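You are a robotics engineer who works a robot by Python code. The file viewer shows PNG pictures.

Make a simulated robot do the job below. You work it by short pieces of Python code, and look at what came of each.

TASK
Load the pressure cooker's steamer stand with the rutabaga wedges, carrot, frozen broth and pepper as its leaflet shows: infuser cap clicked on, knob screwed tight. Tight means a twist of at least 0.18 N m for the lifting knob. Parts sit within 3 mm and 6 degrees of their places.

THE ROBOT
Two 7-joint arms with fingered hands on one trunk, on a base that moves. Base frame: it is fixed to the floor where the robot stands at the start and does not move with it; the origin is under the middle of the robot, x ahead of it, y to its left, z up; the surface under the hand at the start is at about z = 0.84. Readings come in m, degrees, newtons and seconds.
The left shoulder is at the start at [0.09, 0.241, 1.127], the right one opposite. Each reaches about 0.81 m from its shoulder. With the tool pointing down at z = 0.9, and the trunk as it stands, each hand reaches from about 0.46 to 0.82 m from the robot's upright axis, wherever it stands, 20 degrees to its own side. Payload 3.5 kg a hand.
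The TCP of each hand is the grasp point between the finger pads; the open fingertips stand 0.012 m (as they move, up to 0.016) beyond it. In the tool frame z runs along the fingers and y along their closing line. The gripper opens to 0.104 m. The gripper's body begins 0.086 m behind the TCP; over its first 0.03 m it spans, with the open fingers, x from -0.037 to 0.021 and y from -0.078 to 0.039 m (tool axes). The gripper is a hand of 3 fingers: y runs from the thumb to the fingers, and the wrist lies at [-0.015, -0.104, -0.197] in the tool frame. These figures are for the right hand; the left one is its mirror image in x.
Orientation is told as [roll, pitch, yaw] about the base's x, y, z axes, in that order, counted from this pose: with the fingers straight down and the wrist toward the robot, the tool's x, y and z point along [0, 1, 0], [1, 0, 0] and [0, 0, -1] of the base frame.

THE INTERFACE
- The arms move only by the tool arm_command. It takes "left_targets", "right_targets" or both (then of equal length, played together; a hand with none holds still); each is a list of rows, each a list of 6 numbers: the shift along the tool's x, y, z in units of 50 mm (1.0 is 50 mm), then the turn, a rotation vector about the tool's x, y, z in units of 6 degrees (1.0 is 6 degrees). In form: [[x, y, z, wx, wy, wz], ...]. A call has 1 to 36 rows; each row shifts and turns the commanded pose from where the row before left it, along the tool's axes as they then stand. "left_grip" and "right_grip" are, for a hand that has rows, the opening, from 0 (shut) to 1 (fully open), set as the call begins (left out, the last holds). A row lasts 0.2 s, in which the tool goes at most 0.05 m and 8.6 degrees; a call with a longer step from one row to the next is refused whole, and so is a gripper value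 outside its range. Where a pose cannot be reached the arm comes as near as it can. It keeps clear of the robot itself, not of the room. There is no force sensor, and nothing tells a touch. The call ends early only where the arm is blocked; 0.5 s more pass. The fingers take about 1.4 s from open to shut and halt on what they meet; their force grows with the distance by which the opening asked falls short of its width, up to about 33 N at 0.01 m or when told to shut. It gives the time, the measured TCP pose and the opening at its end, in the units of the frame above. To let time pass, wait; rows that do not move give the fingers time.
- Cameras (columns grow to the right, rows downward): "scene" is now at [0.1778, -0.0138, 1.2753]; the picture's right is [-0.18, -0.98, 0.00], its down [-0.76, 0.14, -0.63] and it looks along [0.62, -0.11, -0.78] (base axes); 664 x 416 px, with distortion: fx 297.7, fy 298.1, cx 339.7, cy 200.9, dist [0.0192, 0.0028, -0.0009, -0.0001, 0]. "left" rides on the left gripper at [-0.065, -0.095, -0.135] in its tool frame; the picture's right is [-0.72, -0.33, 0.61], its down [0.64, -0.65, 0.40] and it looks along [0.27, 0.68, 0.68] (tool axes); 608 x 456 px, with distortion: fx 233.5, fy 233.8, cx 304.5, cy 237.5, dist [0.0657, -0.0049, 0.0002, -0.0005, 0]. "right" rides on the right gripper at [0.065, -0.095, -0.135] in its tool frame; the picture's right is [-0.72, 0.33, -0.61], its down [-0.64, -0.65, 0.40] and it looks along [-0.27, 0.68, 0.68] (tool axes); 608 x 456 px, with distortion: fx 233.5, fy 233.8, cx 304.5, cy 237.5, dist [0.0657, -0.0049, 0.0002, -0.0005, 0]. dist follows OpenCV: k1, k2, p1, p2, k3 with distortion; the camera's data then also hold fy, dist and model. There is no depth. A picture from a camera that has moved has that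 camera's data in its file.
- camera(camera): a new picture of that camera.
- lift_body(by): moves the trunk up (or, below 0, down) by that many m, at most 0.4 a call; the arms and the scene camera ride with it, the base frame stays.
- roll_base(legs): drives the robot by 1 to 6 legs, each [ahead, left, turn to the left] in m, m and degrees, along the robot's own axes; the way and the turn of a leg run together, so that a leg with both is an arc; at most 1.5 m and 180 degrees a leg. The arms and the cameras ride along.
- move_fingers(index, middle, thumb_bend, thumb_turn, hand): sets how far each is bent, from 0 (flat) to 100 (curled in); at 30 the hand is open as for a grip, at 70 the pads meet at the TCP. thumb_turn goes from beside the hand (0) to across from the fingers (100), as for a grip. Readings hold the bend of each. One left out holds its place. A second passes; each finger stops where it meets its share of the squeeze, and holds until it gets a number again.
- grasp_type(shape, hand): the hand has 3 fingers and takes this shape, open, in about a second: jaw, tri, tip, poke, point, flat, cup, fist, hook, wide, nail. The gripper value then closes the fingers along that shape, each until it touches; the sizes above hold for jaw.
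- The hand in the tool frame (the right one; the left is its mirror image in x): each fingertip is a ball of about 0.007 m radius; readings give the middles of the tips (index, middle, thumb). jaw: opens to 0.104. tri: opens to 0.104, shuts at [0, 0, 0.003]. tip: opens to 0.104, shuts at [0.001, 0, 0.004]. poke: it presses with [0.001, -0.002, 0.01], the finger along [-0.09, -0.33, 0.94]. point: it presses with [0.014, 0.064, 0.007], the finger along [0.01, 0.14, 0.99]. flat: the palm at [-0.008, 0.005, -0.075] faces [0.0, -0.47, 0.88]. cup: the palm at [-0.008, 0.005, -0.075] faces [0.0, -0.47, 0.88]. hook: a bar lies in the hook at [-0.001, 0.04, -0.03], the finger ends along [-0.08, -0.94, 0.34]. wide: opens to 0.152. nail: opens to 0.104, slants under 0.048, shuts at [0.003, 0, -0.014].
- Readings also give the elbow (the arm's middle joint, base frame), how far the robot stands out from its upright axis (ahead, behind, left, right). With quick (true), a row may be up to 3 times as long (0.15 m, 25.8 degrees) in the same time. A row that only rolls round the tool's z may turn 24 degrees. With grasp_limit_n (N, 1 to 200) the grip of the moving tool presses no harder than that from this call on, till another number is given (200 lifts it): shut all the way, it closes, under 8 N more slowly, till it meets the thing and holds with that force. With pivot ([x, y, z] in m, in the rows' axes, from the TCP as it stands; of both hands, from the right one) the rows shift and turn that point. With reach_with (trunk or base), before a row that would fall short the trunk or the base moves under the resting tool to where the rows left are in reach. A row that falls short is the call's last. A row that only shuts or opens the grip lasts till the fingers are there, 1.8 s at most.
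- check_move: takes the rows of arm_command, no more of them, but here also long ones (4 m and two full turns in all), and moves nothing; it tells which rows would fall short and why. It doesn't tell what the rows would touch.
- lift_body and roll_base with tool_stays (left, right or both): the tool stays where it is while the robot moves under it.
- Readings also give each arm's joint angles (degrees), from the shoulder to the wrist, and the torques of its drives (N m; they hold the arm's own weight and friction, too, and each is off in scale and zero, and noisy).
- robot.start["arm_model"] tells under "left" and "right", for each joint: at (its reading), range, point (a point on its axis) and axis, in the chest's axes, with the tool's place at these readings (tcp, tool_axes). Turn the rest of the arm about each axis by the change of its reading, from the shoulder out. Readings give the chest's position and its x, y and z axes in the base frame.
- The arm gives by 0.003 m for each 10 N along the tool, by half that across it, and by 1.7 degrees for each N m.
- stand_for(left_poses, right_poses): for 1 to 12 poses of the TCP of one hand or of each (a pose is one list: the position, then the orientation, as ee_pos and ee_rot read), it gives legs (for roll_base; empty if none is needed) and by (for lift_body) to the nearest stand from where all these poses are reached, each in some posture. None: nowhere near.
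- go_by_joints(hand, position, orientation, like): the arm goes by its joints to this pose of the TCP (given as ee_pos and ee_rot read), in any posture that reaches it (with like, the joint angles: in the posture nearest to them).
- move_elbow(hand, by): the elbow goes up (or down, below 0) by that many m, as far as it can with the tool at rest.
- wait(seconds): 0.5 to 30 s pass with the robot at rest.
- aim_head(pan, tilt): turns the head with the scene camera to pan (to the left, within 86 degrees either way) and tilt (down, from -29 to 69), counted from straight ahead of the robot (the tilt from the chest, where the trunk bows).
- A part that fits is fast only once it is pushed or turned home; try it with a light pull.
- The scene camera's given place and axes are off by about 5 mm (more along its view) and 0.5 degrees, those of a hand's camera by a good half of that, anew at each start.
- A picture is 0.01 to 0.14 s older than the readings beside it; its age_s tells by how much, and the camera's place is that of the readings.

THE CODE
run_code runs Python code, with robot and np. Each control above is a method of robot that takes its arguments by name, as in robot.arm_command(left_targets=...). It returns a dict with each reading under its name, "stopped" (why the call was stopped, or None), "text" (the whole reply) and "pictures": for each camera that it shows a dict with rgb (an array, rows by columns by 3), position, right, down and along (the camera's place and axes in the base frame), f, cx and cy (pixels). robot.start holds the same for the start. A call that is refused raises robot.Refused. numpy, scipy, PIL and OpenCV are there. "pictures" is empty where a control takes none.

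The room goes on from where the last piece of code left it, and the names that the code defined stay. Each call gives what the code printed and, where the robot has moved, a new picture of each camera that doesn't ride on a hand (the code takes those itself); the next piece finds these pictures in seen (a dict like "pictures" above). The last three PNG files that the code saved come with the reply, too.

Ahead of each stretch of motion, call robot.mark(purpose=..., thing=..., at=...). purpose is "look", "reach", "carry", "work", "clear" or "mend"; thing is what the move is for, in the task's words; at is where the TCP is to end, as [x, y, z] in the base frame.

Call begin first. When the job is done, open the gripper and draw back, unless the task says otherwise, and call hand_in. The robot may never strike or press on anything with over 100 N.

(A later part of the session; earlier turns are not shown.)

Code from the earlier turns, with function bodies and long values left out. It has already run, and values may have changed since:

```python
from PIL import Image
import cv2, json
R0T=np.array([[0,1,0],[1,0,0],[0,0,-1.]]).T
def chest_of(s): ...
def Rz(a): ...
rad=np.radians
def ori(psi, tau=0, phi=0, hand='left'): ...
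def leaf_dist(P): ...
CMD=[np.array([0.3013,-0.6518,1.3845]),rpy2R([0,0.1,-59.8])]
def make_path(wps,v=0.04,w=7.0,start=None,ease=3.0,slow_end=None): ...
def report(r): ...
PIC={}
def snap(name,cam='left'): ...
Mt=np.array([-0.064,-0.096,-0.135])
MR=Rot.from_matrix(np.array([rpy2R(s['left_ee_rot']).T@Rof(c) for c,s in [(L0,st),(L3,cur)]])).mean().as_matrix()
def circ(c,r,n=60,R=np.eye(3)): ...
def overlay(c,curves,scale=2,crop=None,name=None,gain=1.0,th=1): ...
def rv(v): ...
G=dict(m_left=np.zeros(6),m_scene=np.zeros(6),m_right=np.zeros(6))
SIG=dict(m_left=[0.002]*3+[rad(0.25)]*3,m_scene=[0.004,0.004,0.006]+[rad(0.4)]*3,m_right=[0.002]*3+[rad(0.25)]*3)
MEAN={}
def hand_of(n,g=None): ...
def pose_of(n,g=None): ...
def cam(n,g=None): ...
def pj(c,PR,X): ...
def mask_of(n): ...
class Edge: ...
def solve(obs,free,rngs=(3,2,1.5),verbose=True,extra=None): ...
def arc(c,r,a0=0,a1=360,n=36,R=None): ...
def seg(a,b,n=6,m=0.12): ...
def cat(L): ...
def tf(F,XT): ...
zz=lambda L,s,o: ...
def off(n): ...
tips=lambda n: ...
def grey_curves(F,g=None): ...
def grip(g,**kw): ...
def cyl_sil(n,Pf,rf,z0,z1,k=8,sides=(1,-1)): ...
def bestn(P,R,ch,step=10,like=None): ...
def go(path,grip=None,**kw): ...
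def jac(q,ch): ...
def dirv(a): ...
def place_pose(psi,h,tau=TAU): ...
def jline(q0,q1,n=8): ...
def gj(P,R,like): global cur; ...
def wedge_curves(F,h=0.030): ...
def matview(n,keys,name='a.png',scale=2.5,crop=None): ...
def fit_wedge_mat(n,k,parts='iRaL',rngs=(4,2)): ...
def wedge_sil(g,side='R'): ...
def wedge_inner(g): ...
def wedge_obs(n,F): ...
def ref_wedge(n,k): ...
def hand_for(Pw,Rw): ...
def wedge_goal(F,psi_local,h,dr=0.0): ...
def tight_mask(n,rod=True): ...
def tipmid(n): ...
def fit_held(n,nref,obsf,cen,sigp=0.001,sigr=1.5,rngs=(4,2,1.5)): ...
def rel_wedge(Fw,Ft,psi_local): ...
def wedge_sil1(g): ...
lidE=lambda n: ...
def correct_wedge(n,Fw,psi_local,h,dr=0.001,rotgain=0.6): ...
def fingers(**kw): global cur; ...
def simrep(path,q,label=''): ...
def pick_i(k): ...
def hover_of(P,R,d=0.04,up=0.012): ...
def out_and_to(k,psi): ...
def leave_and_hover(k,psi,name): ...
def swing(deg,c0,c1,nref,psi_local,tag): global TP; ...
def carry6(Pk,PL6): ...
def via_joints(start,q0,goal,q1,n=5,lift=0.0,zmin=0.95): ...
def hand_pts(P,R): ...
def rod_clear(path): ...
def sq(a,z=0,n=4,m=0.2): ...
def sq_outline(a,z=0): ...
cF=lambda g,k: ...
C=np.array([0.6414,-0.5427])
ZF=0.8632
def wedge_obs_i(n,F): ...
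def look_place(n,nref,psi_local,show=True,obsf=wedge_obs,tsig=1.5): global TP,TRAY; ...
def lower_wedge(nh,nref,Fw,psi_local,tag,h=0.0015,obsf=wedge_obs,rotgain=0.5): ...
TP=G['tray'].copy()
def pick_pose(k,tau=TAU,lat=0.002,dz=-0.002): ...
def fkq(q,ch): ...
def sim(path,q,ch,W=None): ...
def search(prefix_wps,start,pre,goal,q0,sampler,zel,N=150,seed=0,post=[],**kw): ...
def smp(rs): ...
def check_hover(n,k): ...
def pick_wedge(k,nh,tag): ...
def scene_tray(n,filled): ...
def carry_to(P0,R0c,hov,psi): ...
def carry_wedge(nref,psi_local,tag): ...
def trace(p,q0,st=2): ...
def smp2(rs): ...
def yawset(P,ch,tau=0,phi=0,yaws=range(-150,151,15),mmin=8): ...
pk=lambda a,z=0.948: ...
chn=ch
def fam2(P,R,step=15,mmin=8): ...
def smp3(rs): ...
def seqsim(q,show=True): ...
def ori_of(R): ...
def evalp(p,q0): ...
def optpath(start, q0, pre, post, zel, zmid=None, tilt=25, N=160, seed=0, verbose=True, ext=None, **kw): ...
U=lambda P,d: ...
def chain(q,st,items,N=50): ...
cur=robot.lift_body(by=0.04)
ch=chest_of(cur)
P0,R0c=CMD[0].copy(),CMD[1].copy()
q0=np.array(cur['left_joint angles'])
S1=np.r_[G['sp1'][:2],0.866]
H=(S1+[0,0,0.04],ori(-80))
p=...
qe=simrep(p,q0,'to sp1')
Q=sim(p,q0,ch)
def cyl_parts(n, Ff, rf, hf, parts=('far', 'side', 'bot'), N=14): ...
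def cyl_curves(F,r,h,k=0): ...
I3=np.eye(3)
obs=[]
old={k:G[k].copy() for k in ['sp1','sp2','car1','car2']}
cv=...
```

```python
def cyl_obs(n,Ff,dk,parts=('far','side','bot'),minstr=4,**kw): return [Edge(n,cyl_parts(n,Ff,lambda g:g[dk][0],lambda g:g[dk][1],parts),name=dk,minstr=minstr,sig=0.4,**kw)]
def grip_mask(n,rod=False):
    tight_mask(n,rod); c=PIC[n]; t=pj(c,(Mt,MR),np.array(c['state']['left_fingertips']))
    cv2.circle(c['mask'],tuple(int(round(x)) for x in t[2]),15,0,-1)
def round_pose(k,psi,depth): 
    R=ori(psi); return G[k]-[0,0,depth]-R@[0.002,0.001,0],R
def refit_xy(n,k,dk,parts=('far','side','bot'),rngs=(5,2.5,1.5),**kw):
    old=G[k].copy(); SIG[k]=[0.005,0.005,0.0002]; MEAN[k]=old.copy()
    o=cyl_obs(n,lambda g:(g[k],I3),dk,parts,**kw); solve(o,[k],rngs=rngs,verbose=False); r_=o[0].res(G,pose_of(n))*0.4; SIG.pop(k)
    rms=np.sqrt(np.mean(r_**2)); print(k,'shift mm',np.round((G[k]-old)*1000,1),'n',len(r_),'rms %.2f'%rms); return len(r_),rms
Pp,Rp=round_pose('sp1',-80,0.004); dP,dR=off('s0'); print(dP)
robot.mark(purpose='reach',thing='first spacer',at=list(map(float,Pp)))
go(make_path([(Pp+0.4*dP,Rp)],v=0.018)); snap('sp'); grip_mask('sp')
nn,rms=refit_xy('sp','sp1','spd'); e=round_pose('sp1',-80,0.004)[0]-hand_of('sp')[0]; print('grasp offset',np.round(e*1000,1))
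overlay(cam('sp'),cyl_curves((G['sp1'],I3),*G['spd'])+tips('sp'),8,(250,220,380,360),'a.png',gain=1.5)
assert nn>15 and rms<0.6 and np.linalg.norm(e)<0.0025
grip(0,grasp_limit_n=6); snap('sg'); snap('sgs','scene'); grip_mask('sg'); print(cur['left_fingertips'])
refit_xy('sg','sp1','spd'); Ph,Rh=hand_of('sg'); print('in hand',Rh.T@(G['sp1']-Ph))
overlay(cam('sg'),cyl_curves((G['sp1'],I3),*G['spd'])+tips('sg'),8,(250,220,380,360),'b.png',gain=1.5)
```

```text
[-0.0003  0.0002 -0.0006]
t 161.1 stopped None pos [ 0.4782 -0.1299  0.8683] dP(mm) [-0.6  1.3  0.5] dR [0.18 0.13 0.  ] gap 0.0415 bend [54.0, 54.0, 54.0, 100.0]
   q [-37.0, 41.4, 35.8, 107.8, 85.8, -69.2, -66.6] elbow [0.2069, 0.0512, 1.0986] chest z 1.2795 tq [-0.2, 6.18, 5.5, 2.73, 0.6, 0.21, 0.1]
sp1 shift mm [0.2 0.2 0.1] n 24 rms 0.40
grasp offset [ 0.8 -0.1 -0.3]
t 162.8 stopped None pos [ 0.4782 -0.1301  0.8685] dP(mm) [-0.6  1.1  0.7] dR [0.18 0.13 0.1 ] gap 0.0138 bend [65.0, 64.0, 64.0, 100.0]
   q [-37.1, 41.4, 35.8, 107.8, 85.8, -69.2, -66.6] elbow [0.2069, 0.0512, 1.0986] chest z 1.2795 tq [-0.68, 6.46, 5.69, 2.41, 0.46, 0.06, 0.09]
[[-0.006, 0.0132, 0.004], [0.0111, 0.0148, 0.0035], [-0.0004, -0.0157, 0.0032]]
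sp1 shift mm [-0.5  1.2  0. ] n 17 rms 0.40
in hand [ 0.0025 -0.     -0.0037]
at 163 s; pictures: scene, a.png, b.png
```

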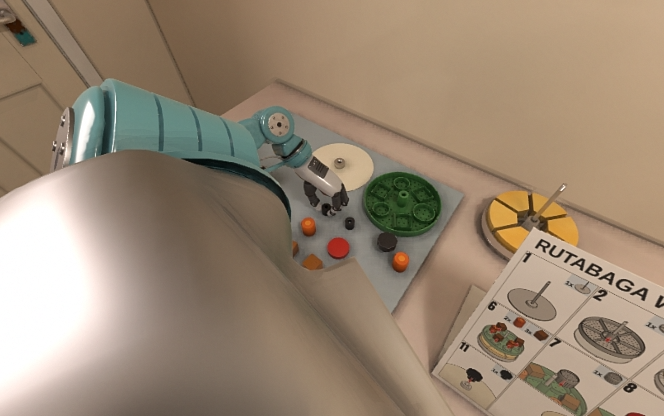

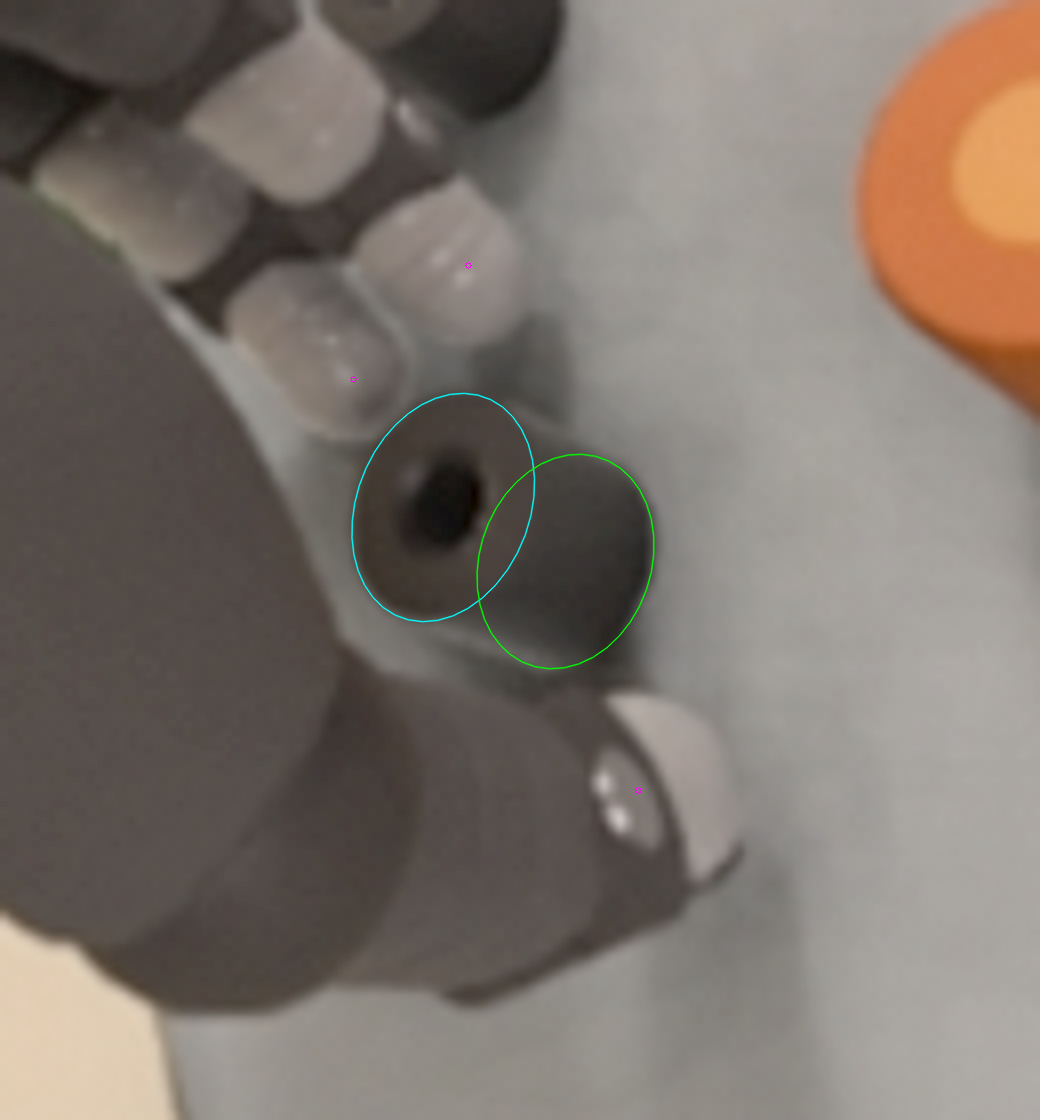

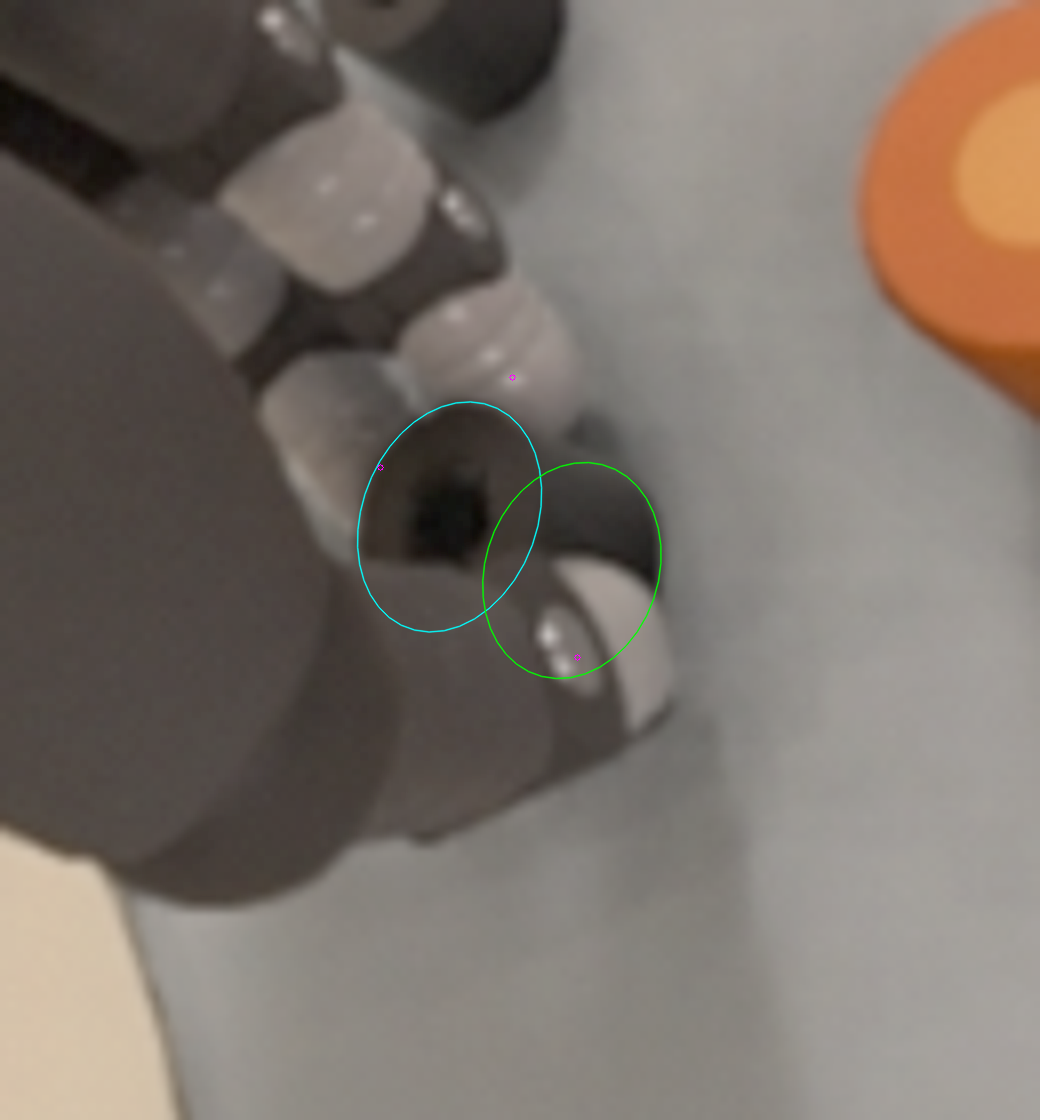

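```python
INS=Rh.T@(G['sp1']-Ph)   # top centre in the hand
def over_rod(psi,inh,ztop,c=None):
    R=ori(psi); return np.r_[C if c is None else c,ztop]-R@inh,R
Ht=over_rod(-90,INS,1.0085+0.020+0.011); P0=CMD[0].copy()
p=make_path([(P0+[0.002,-0.002,0.045],CMD[1]),([0.57,-0.31,1.0],ori(-84)),(Ht[0]+[-0.012,0.05,0.006],Ht[1]),Ht],v=0.04,ease=3)
qe=simrep(p,cur['left_joint angles'],'to rod'); print(np.abs(np.diff(sim(p,cur['left_joint angles'],ch),axis=0)).max(),rod_clear(p[-7:]))
if qe[1]>50 or np.abs(np.diff(sim(p,cur['left_joint angles'],ch),axis=0)).max()>16:
    p,qe=optpath((P0,CMD[1].copy()),cur['left_joint angles'],[(P0+[0.002,-0.002,0.045],CMD[1].copy())],[(Ht[0]+[-0.012,0.05,0.006],Ht[1]),Ht],1.16,zmid=(0.975,1.025),N=120,tilt=10)
assert qe[1]<50
robot.mark(purpose='carry',thing='first spacer',at=list(map(float,[*C,0.915])))
go(p); snap('sh'); snap('shs','scene'); grip_mask('sh'); print(cur['left_fingertips'])
Ph,Rh=hand_of('sh'); Fs=(Ph+Rh@INS,I3); rod=np.array([[*C,0.899],[*C,1.0085]])
cv=cyl_curves(Fs,*G['spd'])+[(rod,4),(circ([*C,1.0085],0.0038),4),(circ([*C,0.8987],0.011),4)]
overlay(cam('sh'),cv+tips('sh')+grey_curves((np.r_[C,ZF],Rz(TP[3]))),6,(260,220,470,420),'a.png',gain=1.3)
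overlay(cam('shs'),cv+tips('sh'),10,(500,130,620,250),'b.png',gain=1.3)
```

```text
to rod 16 rows end [ 65.  26. -37.  65.  69. -79. -36.] margin 26 (j1) err 0.000 arm-leaflet 0.204 hand-leaflet 0.161 elbow zmin 1.10 elbow r 0.45 min|j6| 64
19.989357907729136 [0.119 0.082 0.049 0.029 0.035 0.021 0.019]
cost 18.6 rows 16 [ 65.  25. -36.  65.  68. -80. -36.] m27 step 14 leaf 0.207 Ez 1.158 [ 1 -2 -5  1  2 -1 -1  2  1  2]
t 166.5 stopped None pos [ 0.6369 -0.5405  1.0353] dP(mm) [-2.   2.2 -0.5] dR [ 0.1  0.1 -0.2] gap 0.0154 bend [66.0, 64.0, 63.0, 100.0]
   q [64.3, 25.0, -35.2, 65.3, 67.9, -80.4, -36.3] elbow [0.4716, -0.24, 1.1561] chest z 1.2795 tq [13.44, 1.45, 5.18, 3.17, 0.4, 0.51, 0.06]
[[-0.0059, 0.0118, 0.0046], [0.0107, 0.0145, 0.004], [-0.0008, -0.016, 0.003]]
at 166 s; pictures: scene, a.png, b.png
```

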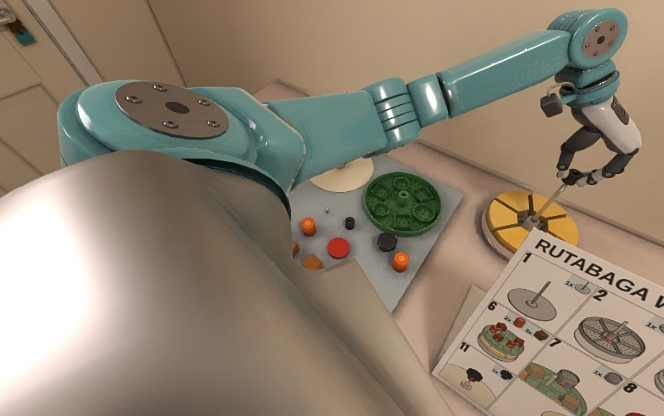

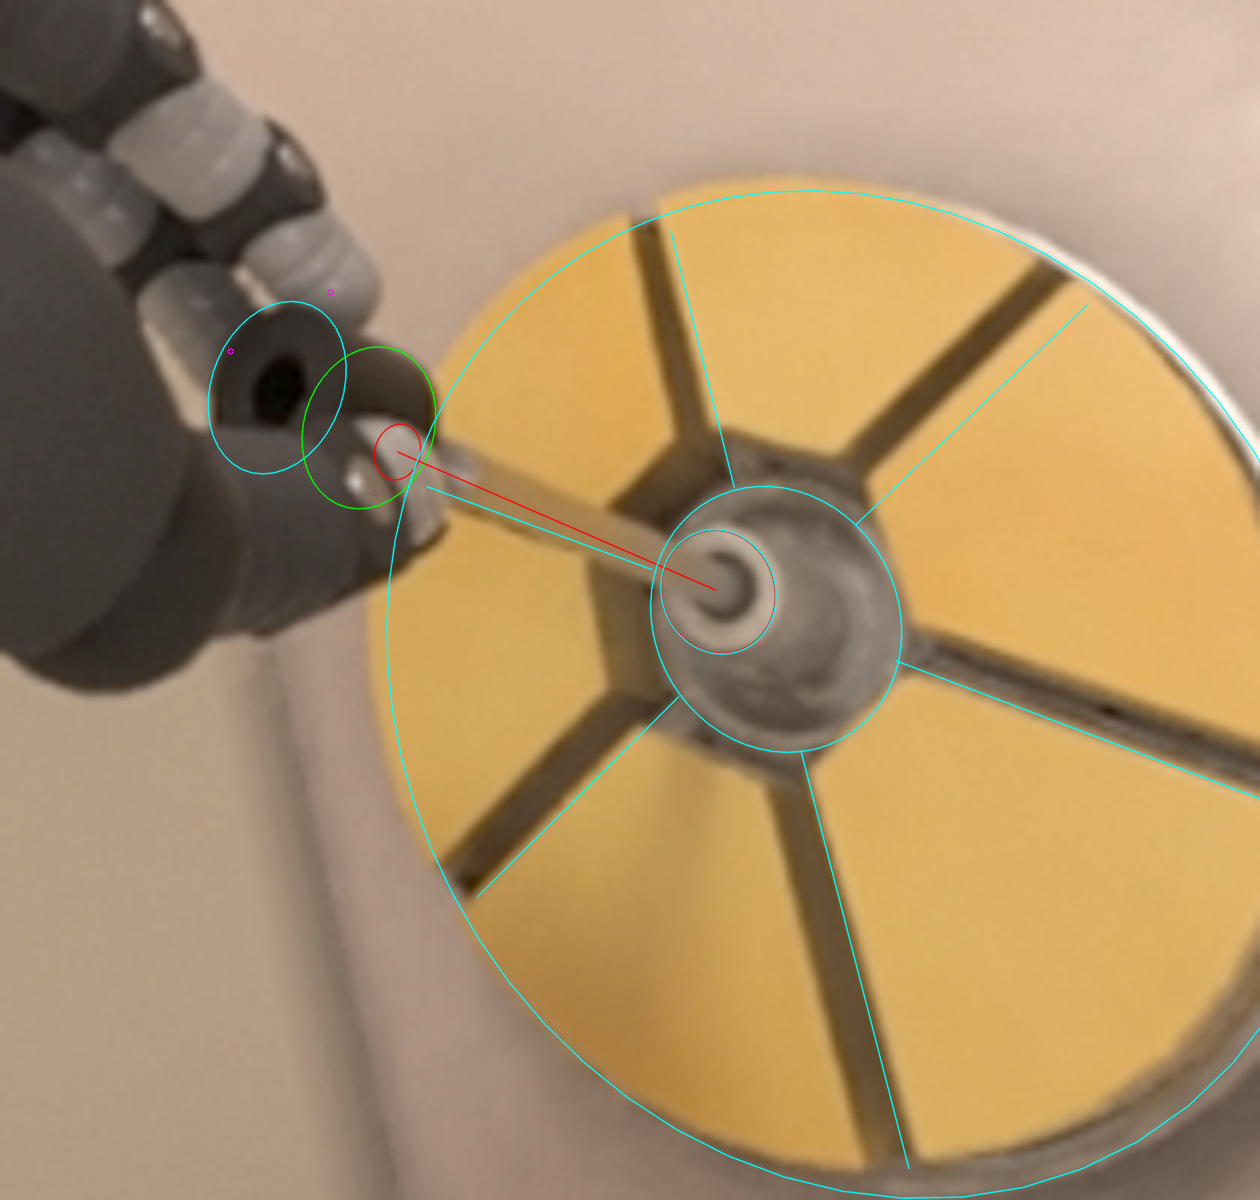

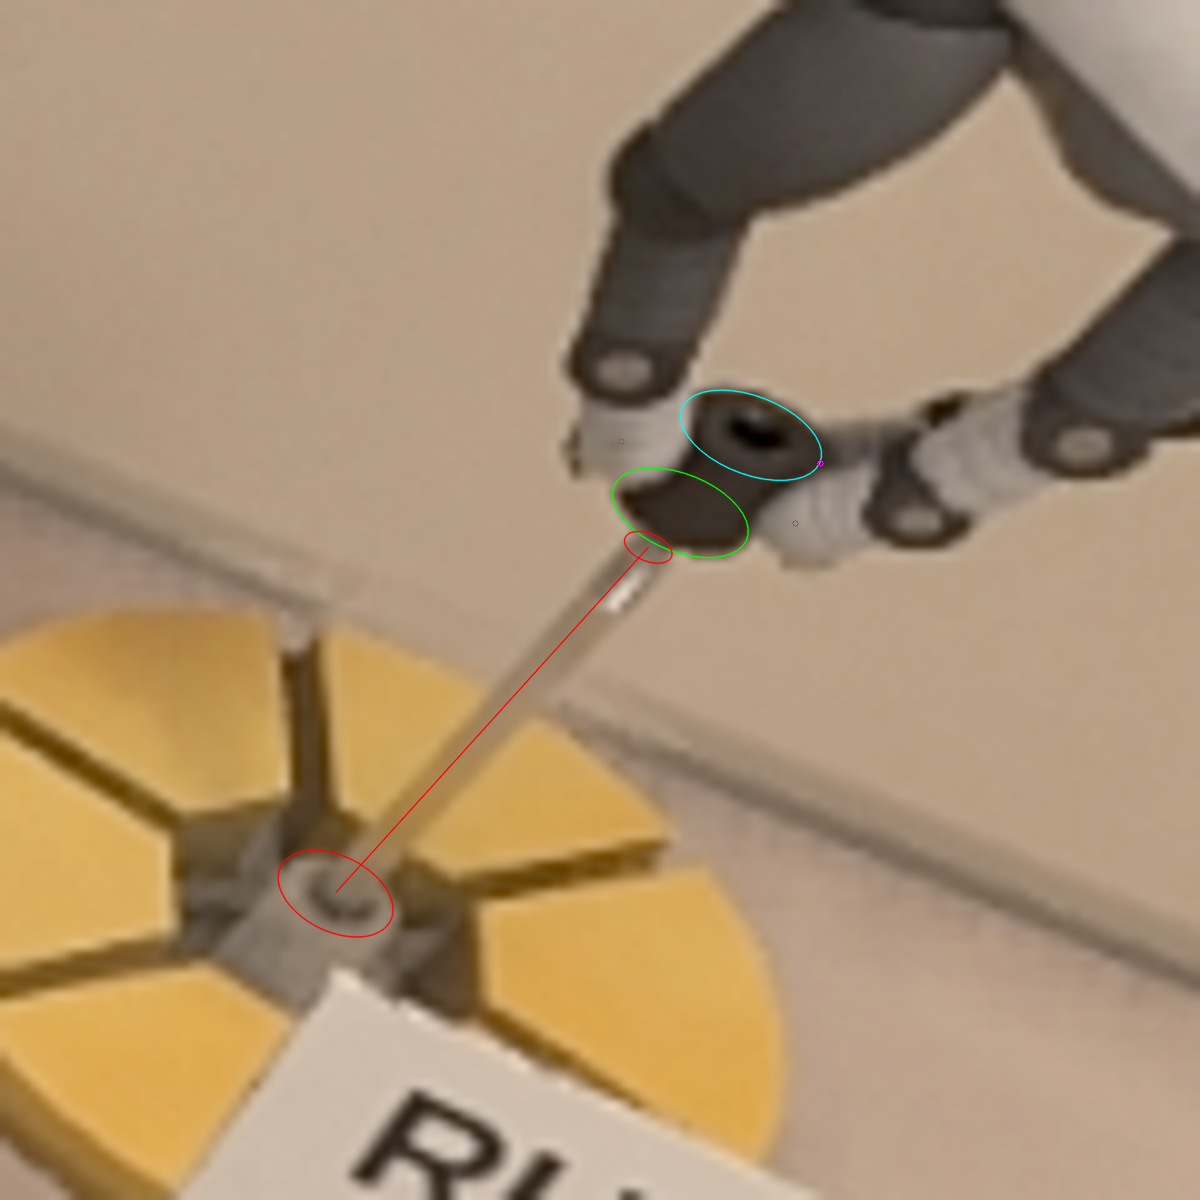

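```python
def poly_mask(n,polys,s,o,keep=False):
    c=PIC[n]; m=mask_of(n).copy()
    if keep: m[:]=0
    for pl in polys: cv2.fillPoly(m,[np.round(np.array(zz(pl,s,o))).astype(np.int32)],255 if keep else 0)
    c['mask']=m
def show_obs(n,obs,scale,crop,name,curves=[],gain=1.3):
    im=overlay(cam(n),curves,scale,crop,None,gain)
    for o in obs:
        if o.n==n and hasattr(o,'ok'):
            for e in o.e[o.ok]:
                u=(e+0.5-crop[:2])*scale-0.5; cv2.circle(im,(int(round(u[0])),int(round(u[1]))),2,(255,0,0),-1)
    Image.fromarray(im).save(name)
G['rod']=np.r_[C,0.899]; SIG['rod']=[0.001,0.001,0.001]; MEAN['rod']=G['rod'].copy(); G['rodr']=np.array([0.0038]); SIG['rodr']=[0.0005]; MEAN['rodr']=G['rodr'].copy()
def rod_obs(n,z0,z1,k=10,minstr=2): return Edge(n,cyl_sil(n,lambda g:g['rod'],lambda g:g['rodr'][0],z0,z1,k),name='rod',minstr=minstr,sig=0.4)
def heldF(n,inh,key='hs'):
    def F(g):
        Ph,Rh=hand_of(n,g); R=Rh@R0T.T; return Ph+Rh@(inh+g[key][:3]),rv([g[key][3],g[key][4],0])
    return F
G['hs']=np.zeros(5); SIG['hs']=[0.001,0.001,0.0007,rad(2),rad(2)]
Fs=heldF('sh',INS)
PIC['shs'].pop('mask',None); poly_mask('shs',[[(560,330),(700,370),(700,440),(650,480),(560,480)],[(815,425),(900,400),(900,570),(770,570),(755,505)]],10,(500,130))
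obs=cyl_obs('sh',Fs,'spd')+cyl_obs('shs',Fs,'spd',('far','bot'))+[rod_obs('sh',0.02,0.075),rod_obs('shs',0.02,0.105,14),
  Edge('sh',lambda g:arc(g['rod'],0.011,-200,-10,14),name='hub',minstr=2,sig=0.6)]
solve(obs,['hs','rod','rodr','d_sh','d_shs'],rngs=(2.5,1.5,1.2))
P,R=Fs(G); bot=P-0.020*R[:,2]; print('bottom - rod mm',np.round((bot[:2]-G['rod'][:2])*1000,1),'bottom z',bot[2],'tilt',np.degrees(G['hs'][3:]))
cv=cyl_curves((P,R),*G['spd'])+[(np.array([G['rod'],G['rod']+[0,0,0.11]]),4)]
show_obs('sh',obs,8,np.array((270,240,410,350)),'a.png',cv); show_obs('shs',obs,14,np.array((520,155,600,230)),'b.png',cv)
overlay(cam('shs'),[],16,(295,190,375,260),'c.png')
```

```text
sh/spd:17,0.30 shs/spd:16,0.13 sh/rod:20,0.39 shs/rod:28,0.34 sh/hub:9,0.79
hs [ 0.0005 -0.0001  0.0004  0.0001  0.0231] +- [0.0003 0.0004 0.0005 0.0261 0.0202]
rod [ 0.6413 -0.5431  0.9002] +- [0.0005 0.0005 0.0009]
rodr [0.0041] +- [0.0001]
d_sh [ 0.1  0.1 -0.2] [ 0.03 -0.02  0.  ] +- [0.4 0.4 0.5] [0.06 0.06 0.06]
d_shs [-0.3  0.2 -0.2] [0.01 0.04 0.01] +- [0.9 0.8 0.9] [0.08 0.07 0.08]
bottom - rod mm [-2.3  1.5] bottom z 1.0192020993898643 tilt [0.0037 1.3237]
Traceback (most recent call last):
  File "code111", line 27, in <module>
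    show_obs('sh',obs,8,np.array((270,240,410,350)),'a.png',cv); show_obs('shs',obs,14,np.array((520,155,600,230)),'b.png',cv)
    ~~~~~~~~^^^^^^^^^^^^^^^^^^^^^^^^^^^^^^^^^^^^^^^^^^^^^^^^^^^
  File "code111", line 7, in show_obs
    im=overlay(cam(n),curves,scale,crop,None,gain)
  File "code15", line 65, in overlay
    x0,y0,x1,y1=crop or (0,0,c['rgb'].shape[1],c['rgb'].shape[0])
                ^^^^^^^^^^^^^^^^^^^^^^^^^^^^^^^^^^^^^^^^^^^^^^^^^
ValueError: The truth value of an array with more than one element is ambiguous. Use a.any() or a.all()
at 166 s; pictures: none, as the robot has not moved
```

```python
def show_obs(n,obs,scale,crop,name,curves=[],gain=1.3):
    im=overlay(cam(n),curves,scale,crop,None,gain)
    for o in obs:
        if o.n==n and hasattr(o,'ok'):
            for e in o.e[o.ok]:
                u=(e+0.5-np.array(crop[:2]))*scale-0.5; cv2.circle(im,(int(round(u[0])),int(round(u[1]))),2,(255,0,0),-1)
    Image.fromarray(im).save(name)
show_obs('sh',obs,8,(270,240,410,350),'a.png',cv); show_obs('shs',obs,14,(520,155,600,230),'b.png',cv)
overlay(cam('shs'),[],14,(295,190,375,260),'c.png'); print(off('sh')[0])
```

```text
[ 0.0025 -0.001  -0.0001]
at 166 s; pictures: a.png, b.png, c.png
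```

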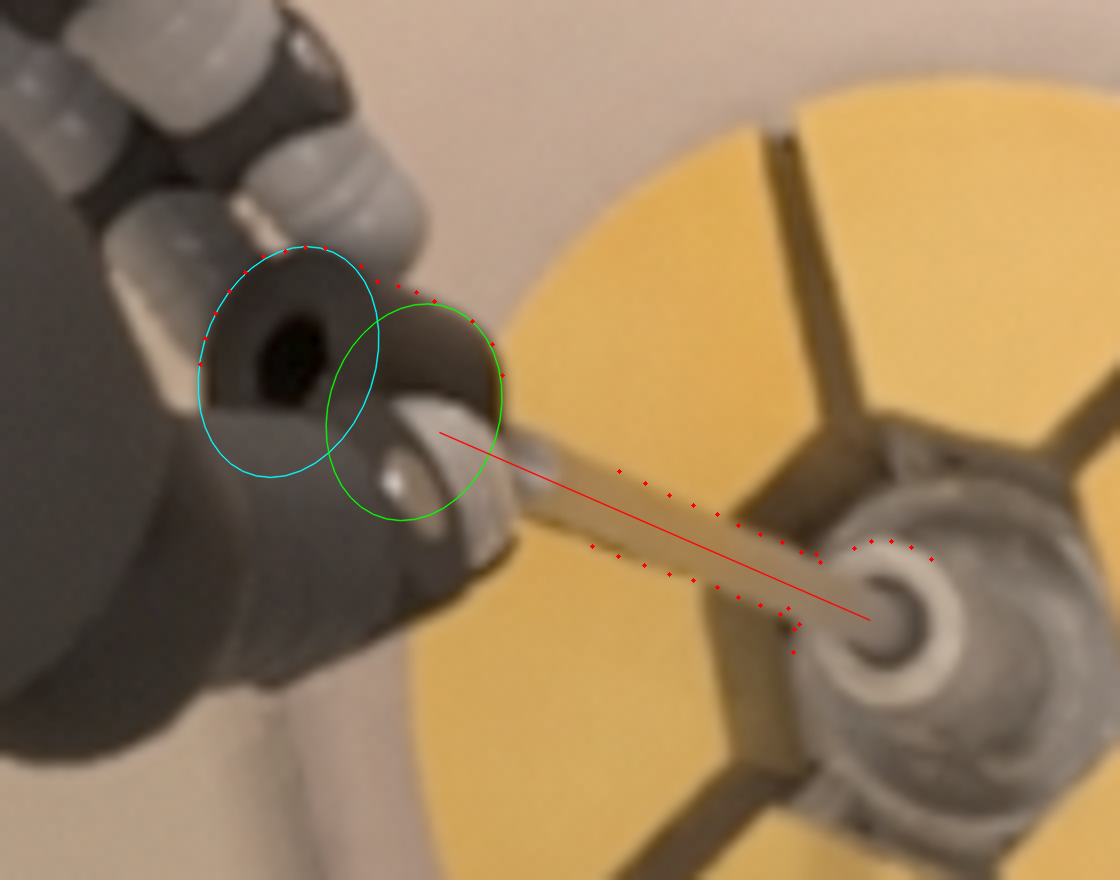

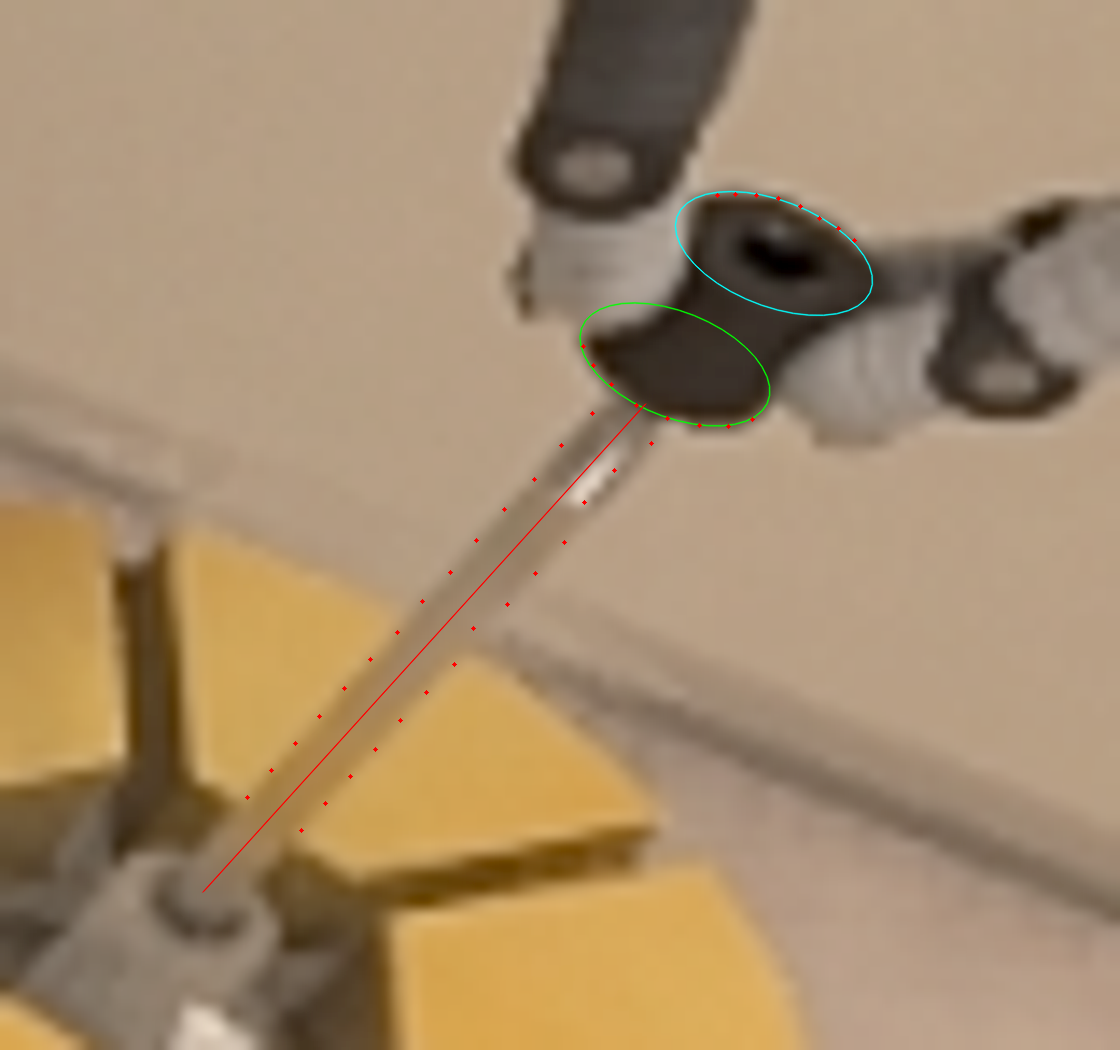

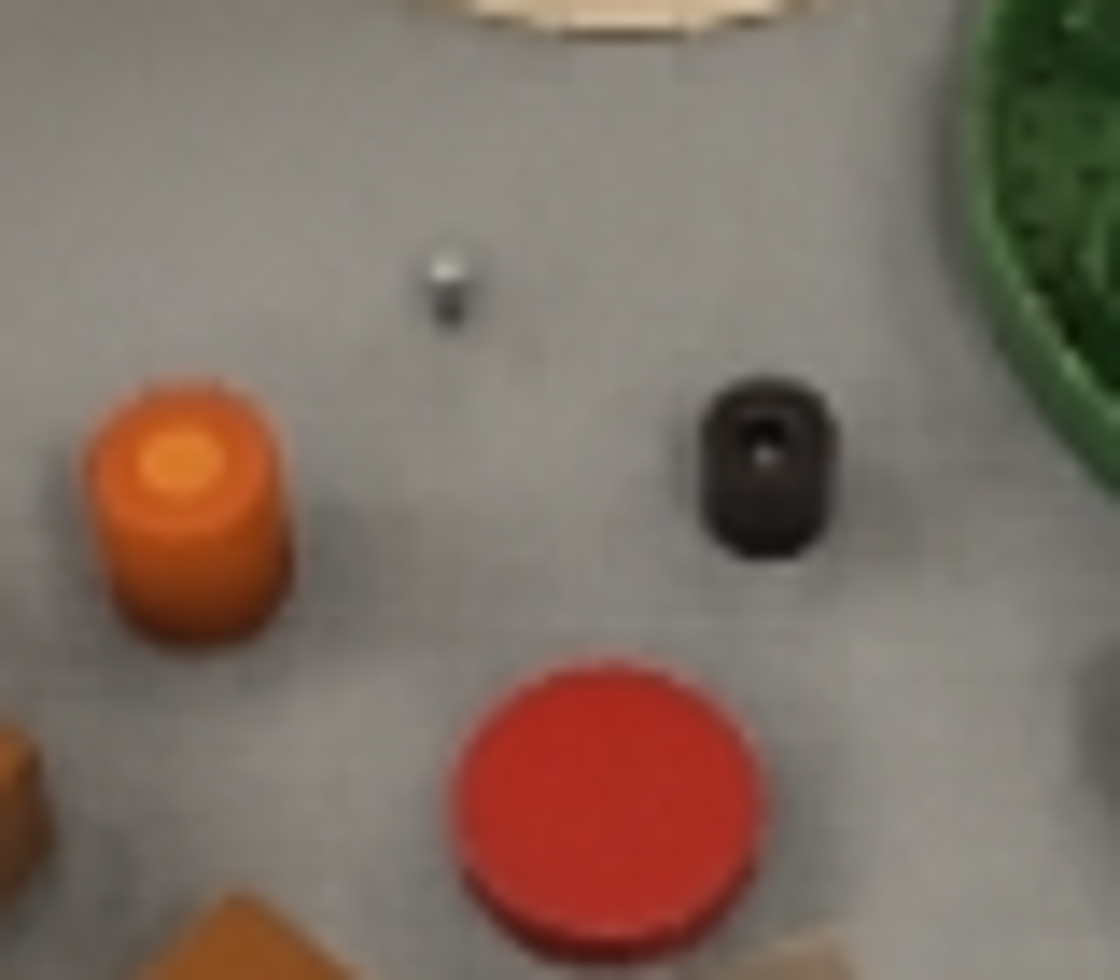

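```python
def meas_thread(n,inh,dk='spd',zb=(0.02,0.075),zs=(0.02,0.10),show=True):
    ns=n+'s'; grip_mask(n); F=heldF(n,inh); PIC[ns].pop('mask',None); m=mask_of(ns).copy(); Ph,Rh=hand_of(n)
    for t,ext in zip(PIC[n]['state']['left_fingertips'],(0.008,0.008,-0.003)):
        for e_ in (0,ext,2*ext):
            u=pj(PIC[ns],pose_of(ns),Ph+Rh@(np.array(t)+[0,e_,-abs(e_)*0.4]))[0]; cv2.circle(m,(int(round(u[0])),int(round(u[1]))),6,0,-1)
    PIC[ns]['mask']=m
    obs=cyl_obs(n,F,dk)+cyl_obs(ns,F,dk,('far','bot'))+[rod_obs(n,*zb),rod_obs(ns,*zs,14)]
    SIG['rod']=[0.0007,0.0007,1e-5]; G['rod'][2]=0.899
    solve(obs,['hs','rod','d_'+n,'d_'+ns],rngs=(2.5,1.5,1.2),verbose=True)
    P,R=F(G); bot=P-G[dk][1]*R[:,2]; e=bot[:2]-G['rod'][:2]; print('bottom - rod mm',np.round(e*1000,1),'bottom z %.4f'%bot[2],'tilt',np.degrees(G['hs'][3:]).round(1),'off',np.round(off(n)[0]*1000,1))
    if show:
        cv=cyl_curves((P,R),*G[dk])+[(np.array([G['rod'],G['rod']+[0,0,0.11]]),4)]
        show_obs(n,obs,8,(270,240,410,350),'a.png',cv); show_obs(ns,obs,12,(510,150,610,240),'b.png',cv)
    return e,bot
tg=CMD[0]+[0.0008,-0.0009,-0.0075]
go(make_path([(tg,CMD[1])],v=0.006,ease=1.5)); snap('si'); snap('sis','scene')
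e,bot=meas_thread('si',INS)
```

```text
t 167.4 stopped None pos [ 0.6372 -0.5427  1.0301] dP(mm) [-2.5  0.9  1.8] dR [ 0.1  0.1 -0.1] gap 0.0142 bend [66.0, 64.0, 64.0, 100.0]
   q [63.8, 24.7, -35.3, 64.6, 67.7, -79.6, -36.9] elbow [0.4691, -0.2393, 1.1543] chest z 1.2795 tq [13.36, 0.84, 5.19, 2.74, 0.39, 0.42, -0.03]
si/spd:17,0.34 sis/spd:16,0.17 si/rod:19,0.39 sis/rod:27,0.15
hs [ 0.0004 -0.0004  0.0002  0.005   0.03  ] +- [0.0003 0.0004 0.0005 0.026  0.0205]
rod [ 0.6411 -0.5426  0.899 ] +- [0.0005 0.0005 0.    ]
d_si [ 0.2 -0.1 -0. ] [ 0.01 -0.02 -0.  ] +- [0.4 0.4 0.5] [0.06 0.06 0.06]
d_sis [0.1 0.3 0.2] [ 0.   -0.01  0.03] +- [0.9 0.8 0.9] [0.08 0.07 0.08]
bottom - rod mm [-1.4  0. ] bottom z 1.0130 tilt [0.3 1.7] off [ 2.3 -0.6 -1. ]
at 167 s; pictures: scene, a.png, b.png
```

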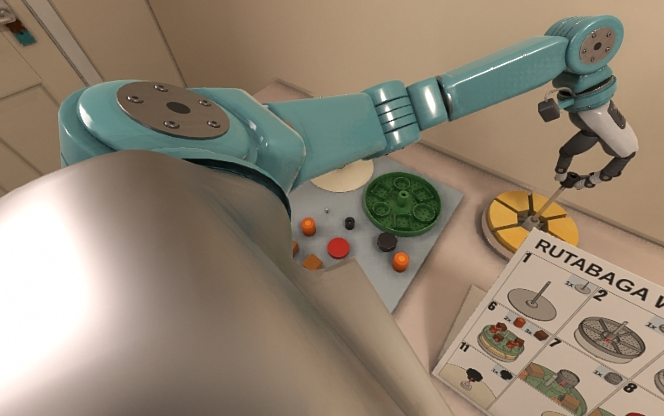

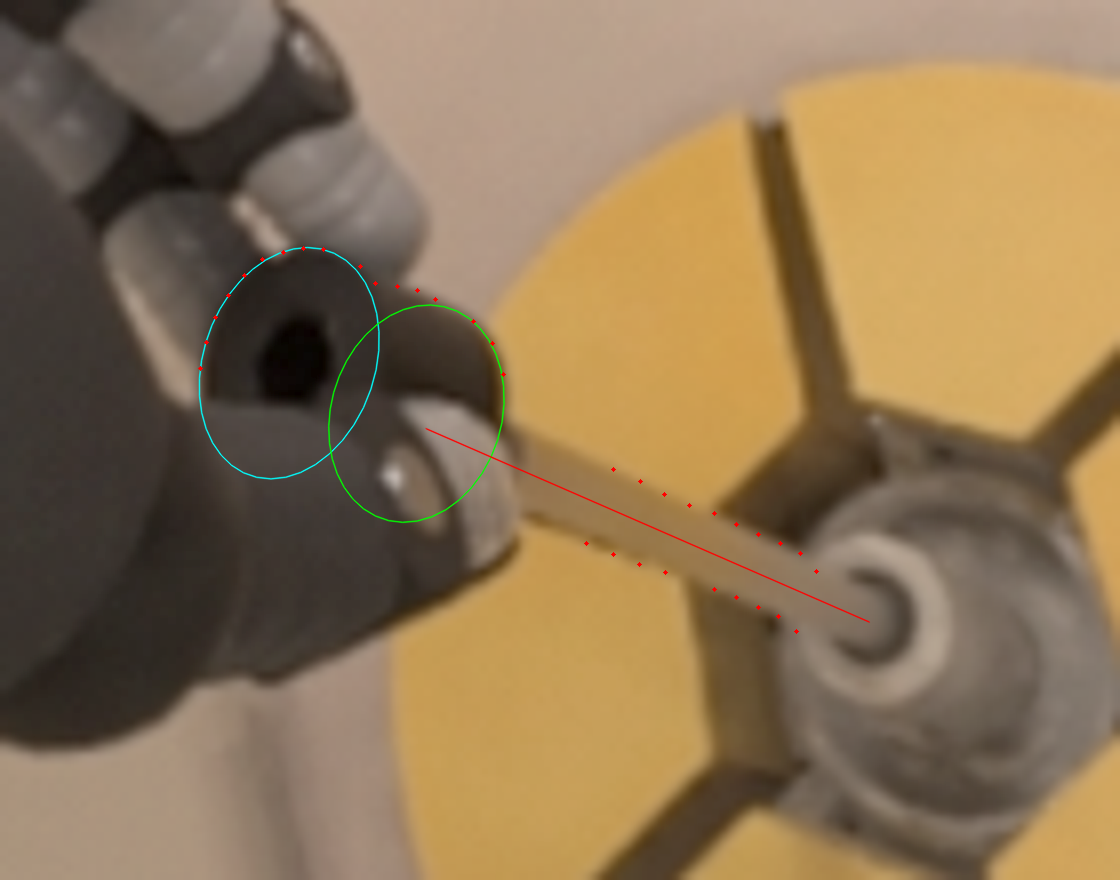

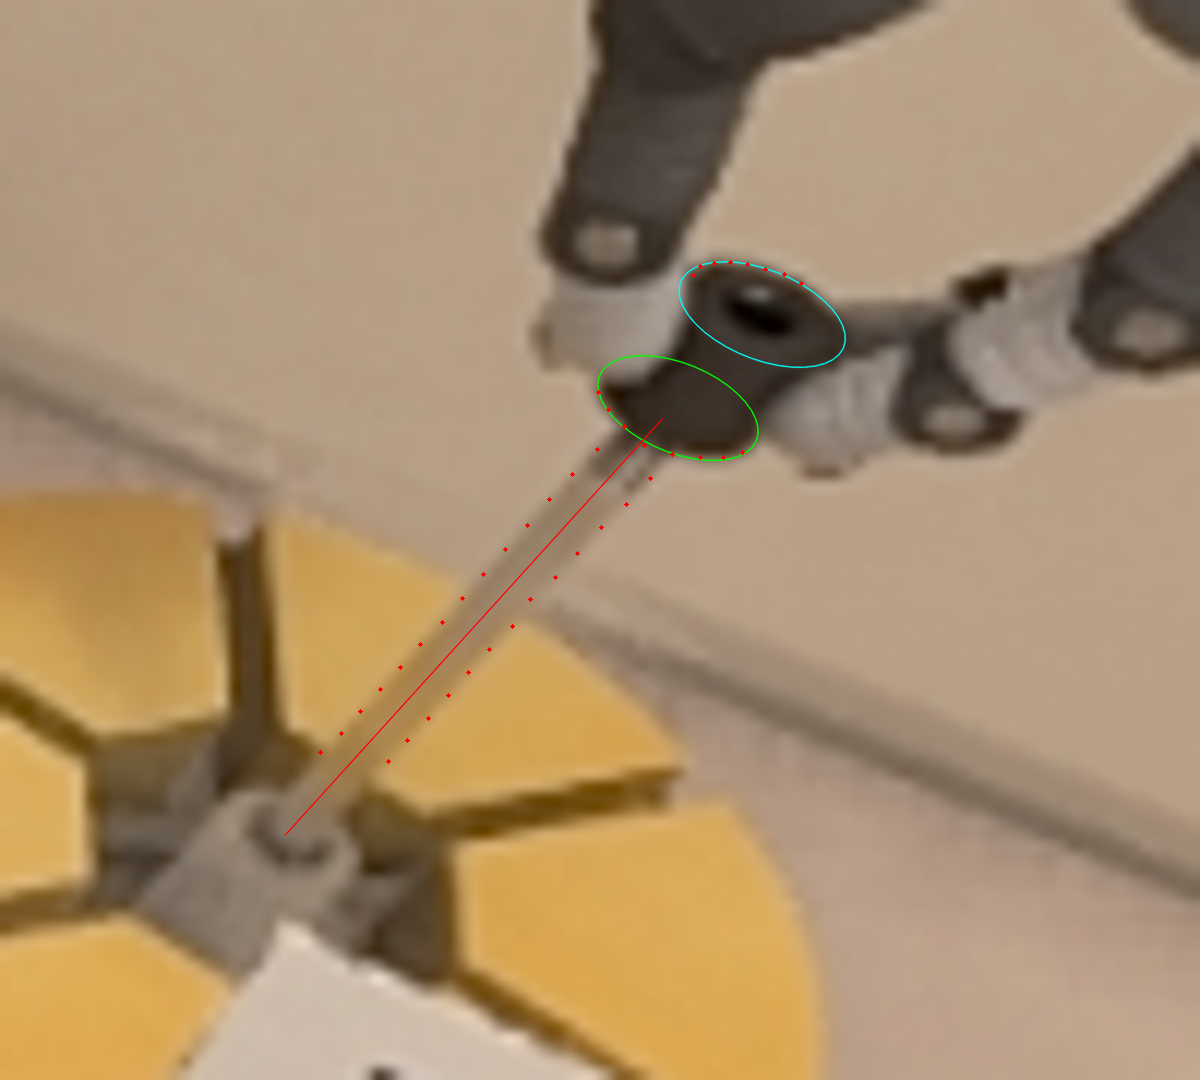

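```python
tg=CMD[0]+[0.0006,0.0001,-0.016]
go(make_path([(CMD[0]+[0.0006,0.0001,-0.002],CMD[1]),(tg,CMD[1])],v=0.005,ease=1.5)); snap('sj'); snap('sjs','scene'); print(cur['left_fingertips'])
e,bot=meas_thread('sj',INS,zb=(0.02,0.06),zs=(0.02,0.085))
```

```text
t 168.7 stopped None pos [ 0.6381 -0.5442  1.013 ] dP(mm) [-2.2 -0.7  0.7] dR [ 0.2  0.1 -0.1] gap 0.0142 bend [66.0, 64.0, 64.0, 100.0]
   q [62.5, 24.4, -35.4, 63.4, 67.4, -77.9, -38.4] elbow [0.463, -0.2429, 1.1474] chest z 1.2795 tq [13.78, 0.79, 4.65, 3.06, 0.39, 0.47, 0.04]
[[-0.0059, 0.0118, 0.0046], [0.0107, 0.0145, 0.004], [-0.0008, -0.016, 0.003]]
sj/spd:17,0.30 sjs/spd:15,0.11 sj/rod:20,0.42 sjs/rod:28,0.33
hs [ 0.0003 -0.0005  0.      0.0071  0.029 ] +- [0.0003 0.0004 0.0005 0.0261 0.0207]
rod [ 0.6413 -0.5426  0.899 ] +- [0.0005 0.0005 0.    ]
d_sj [-0.  -0.1 -0.1] [ 0.   -0.01 -0.  ] +- [0.4 0.4 0.5] [0.06 0.06 0.06]
d_sjs [0.2 0.2 0.3] [ 0.01 -0.04  0.02] +- [0.9 0.8 0.9] [0.08 0.07 0.08]
bottom - rod mm [-0.  -0.3] bottom z 0.9965 tilt [0.4 1.7] off [ 1.2  0.1 -0.3]
at 169 s; pictures: scene, a.png, b.png
```

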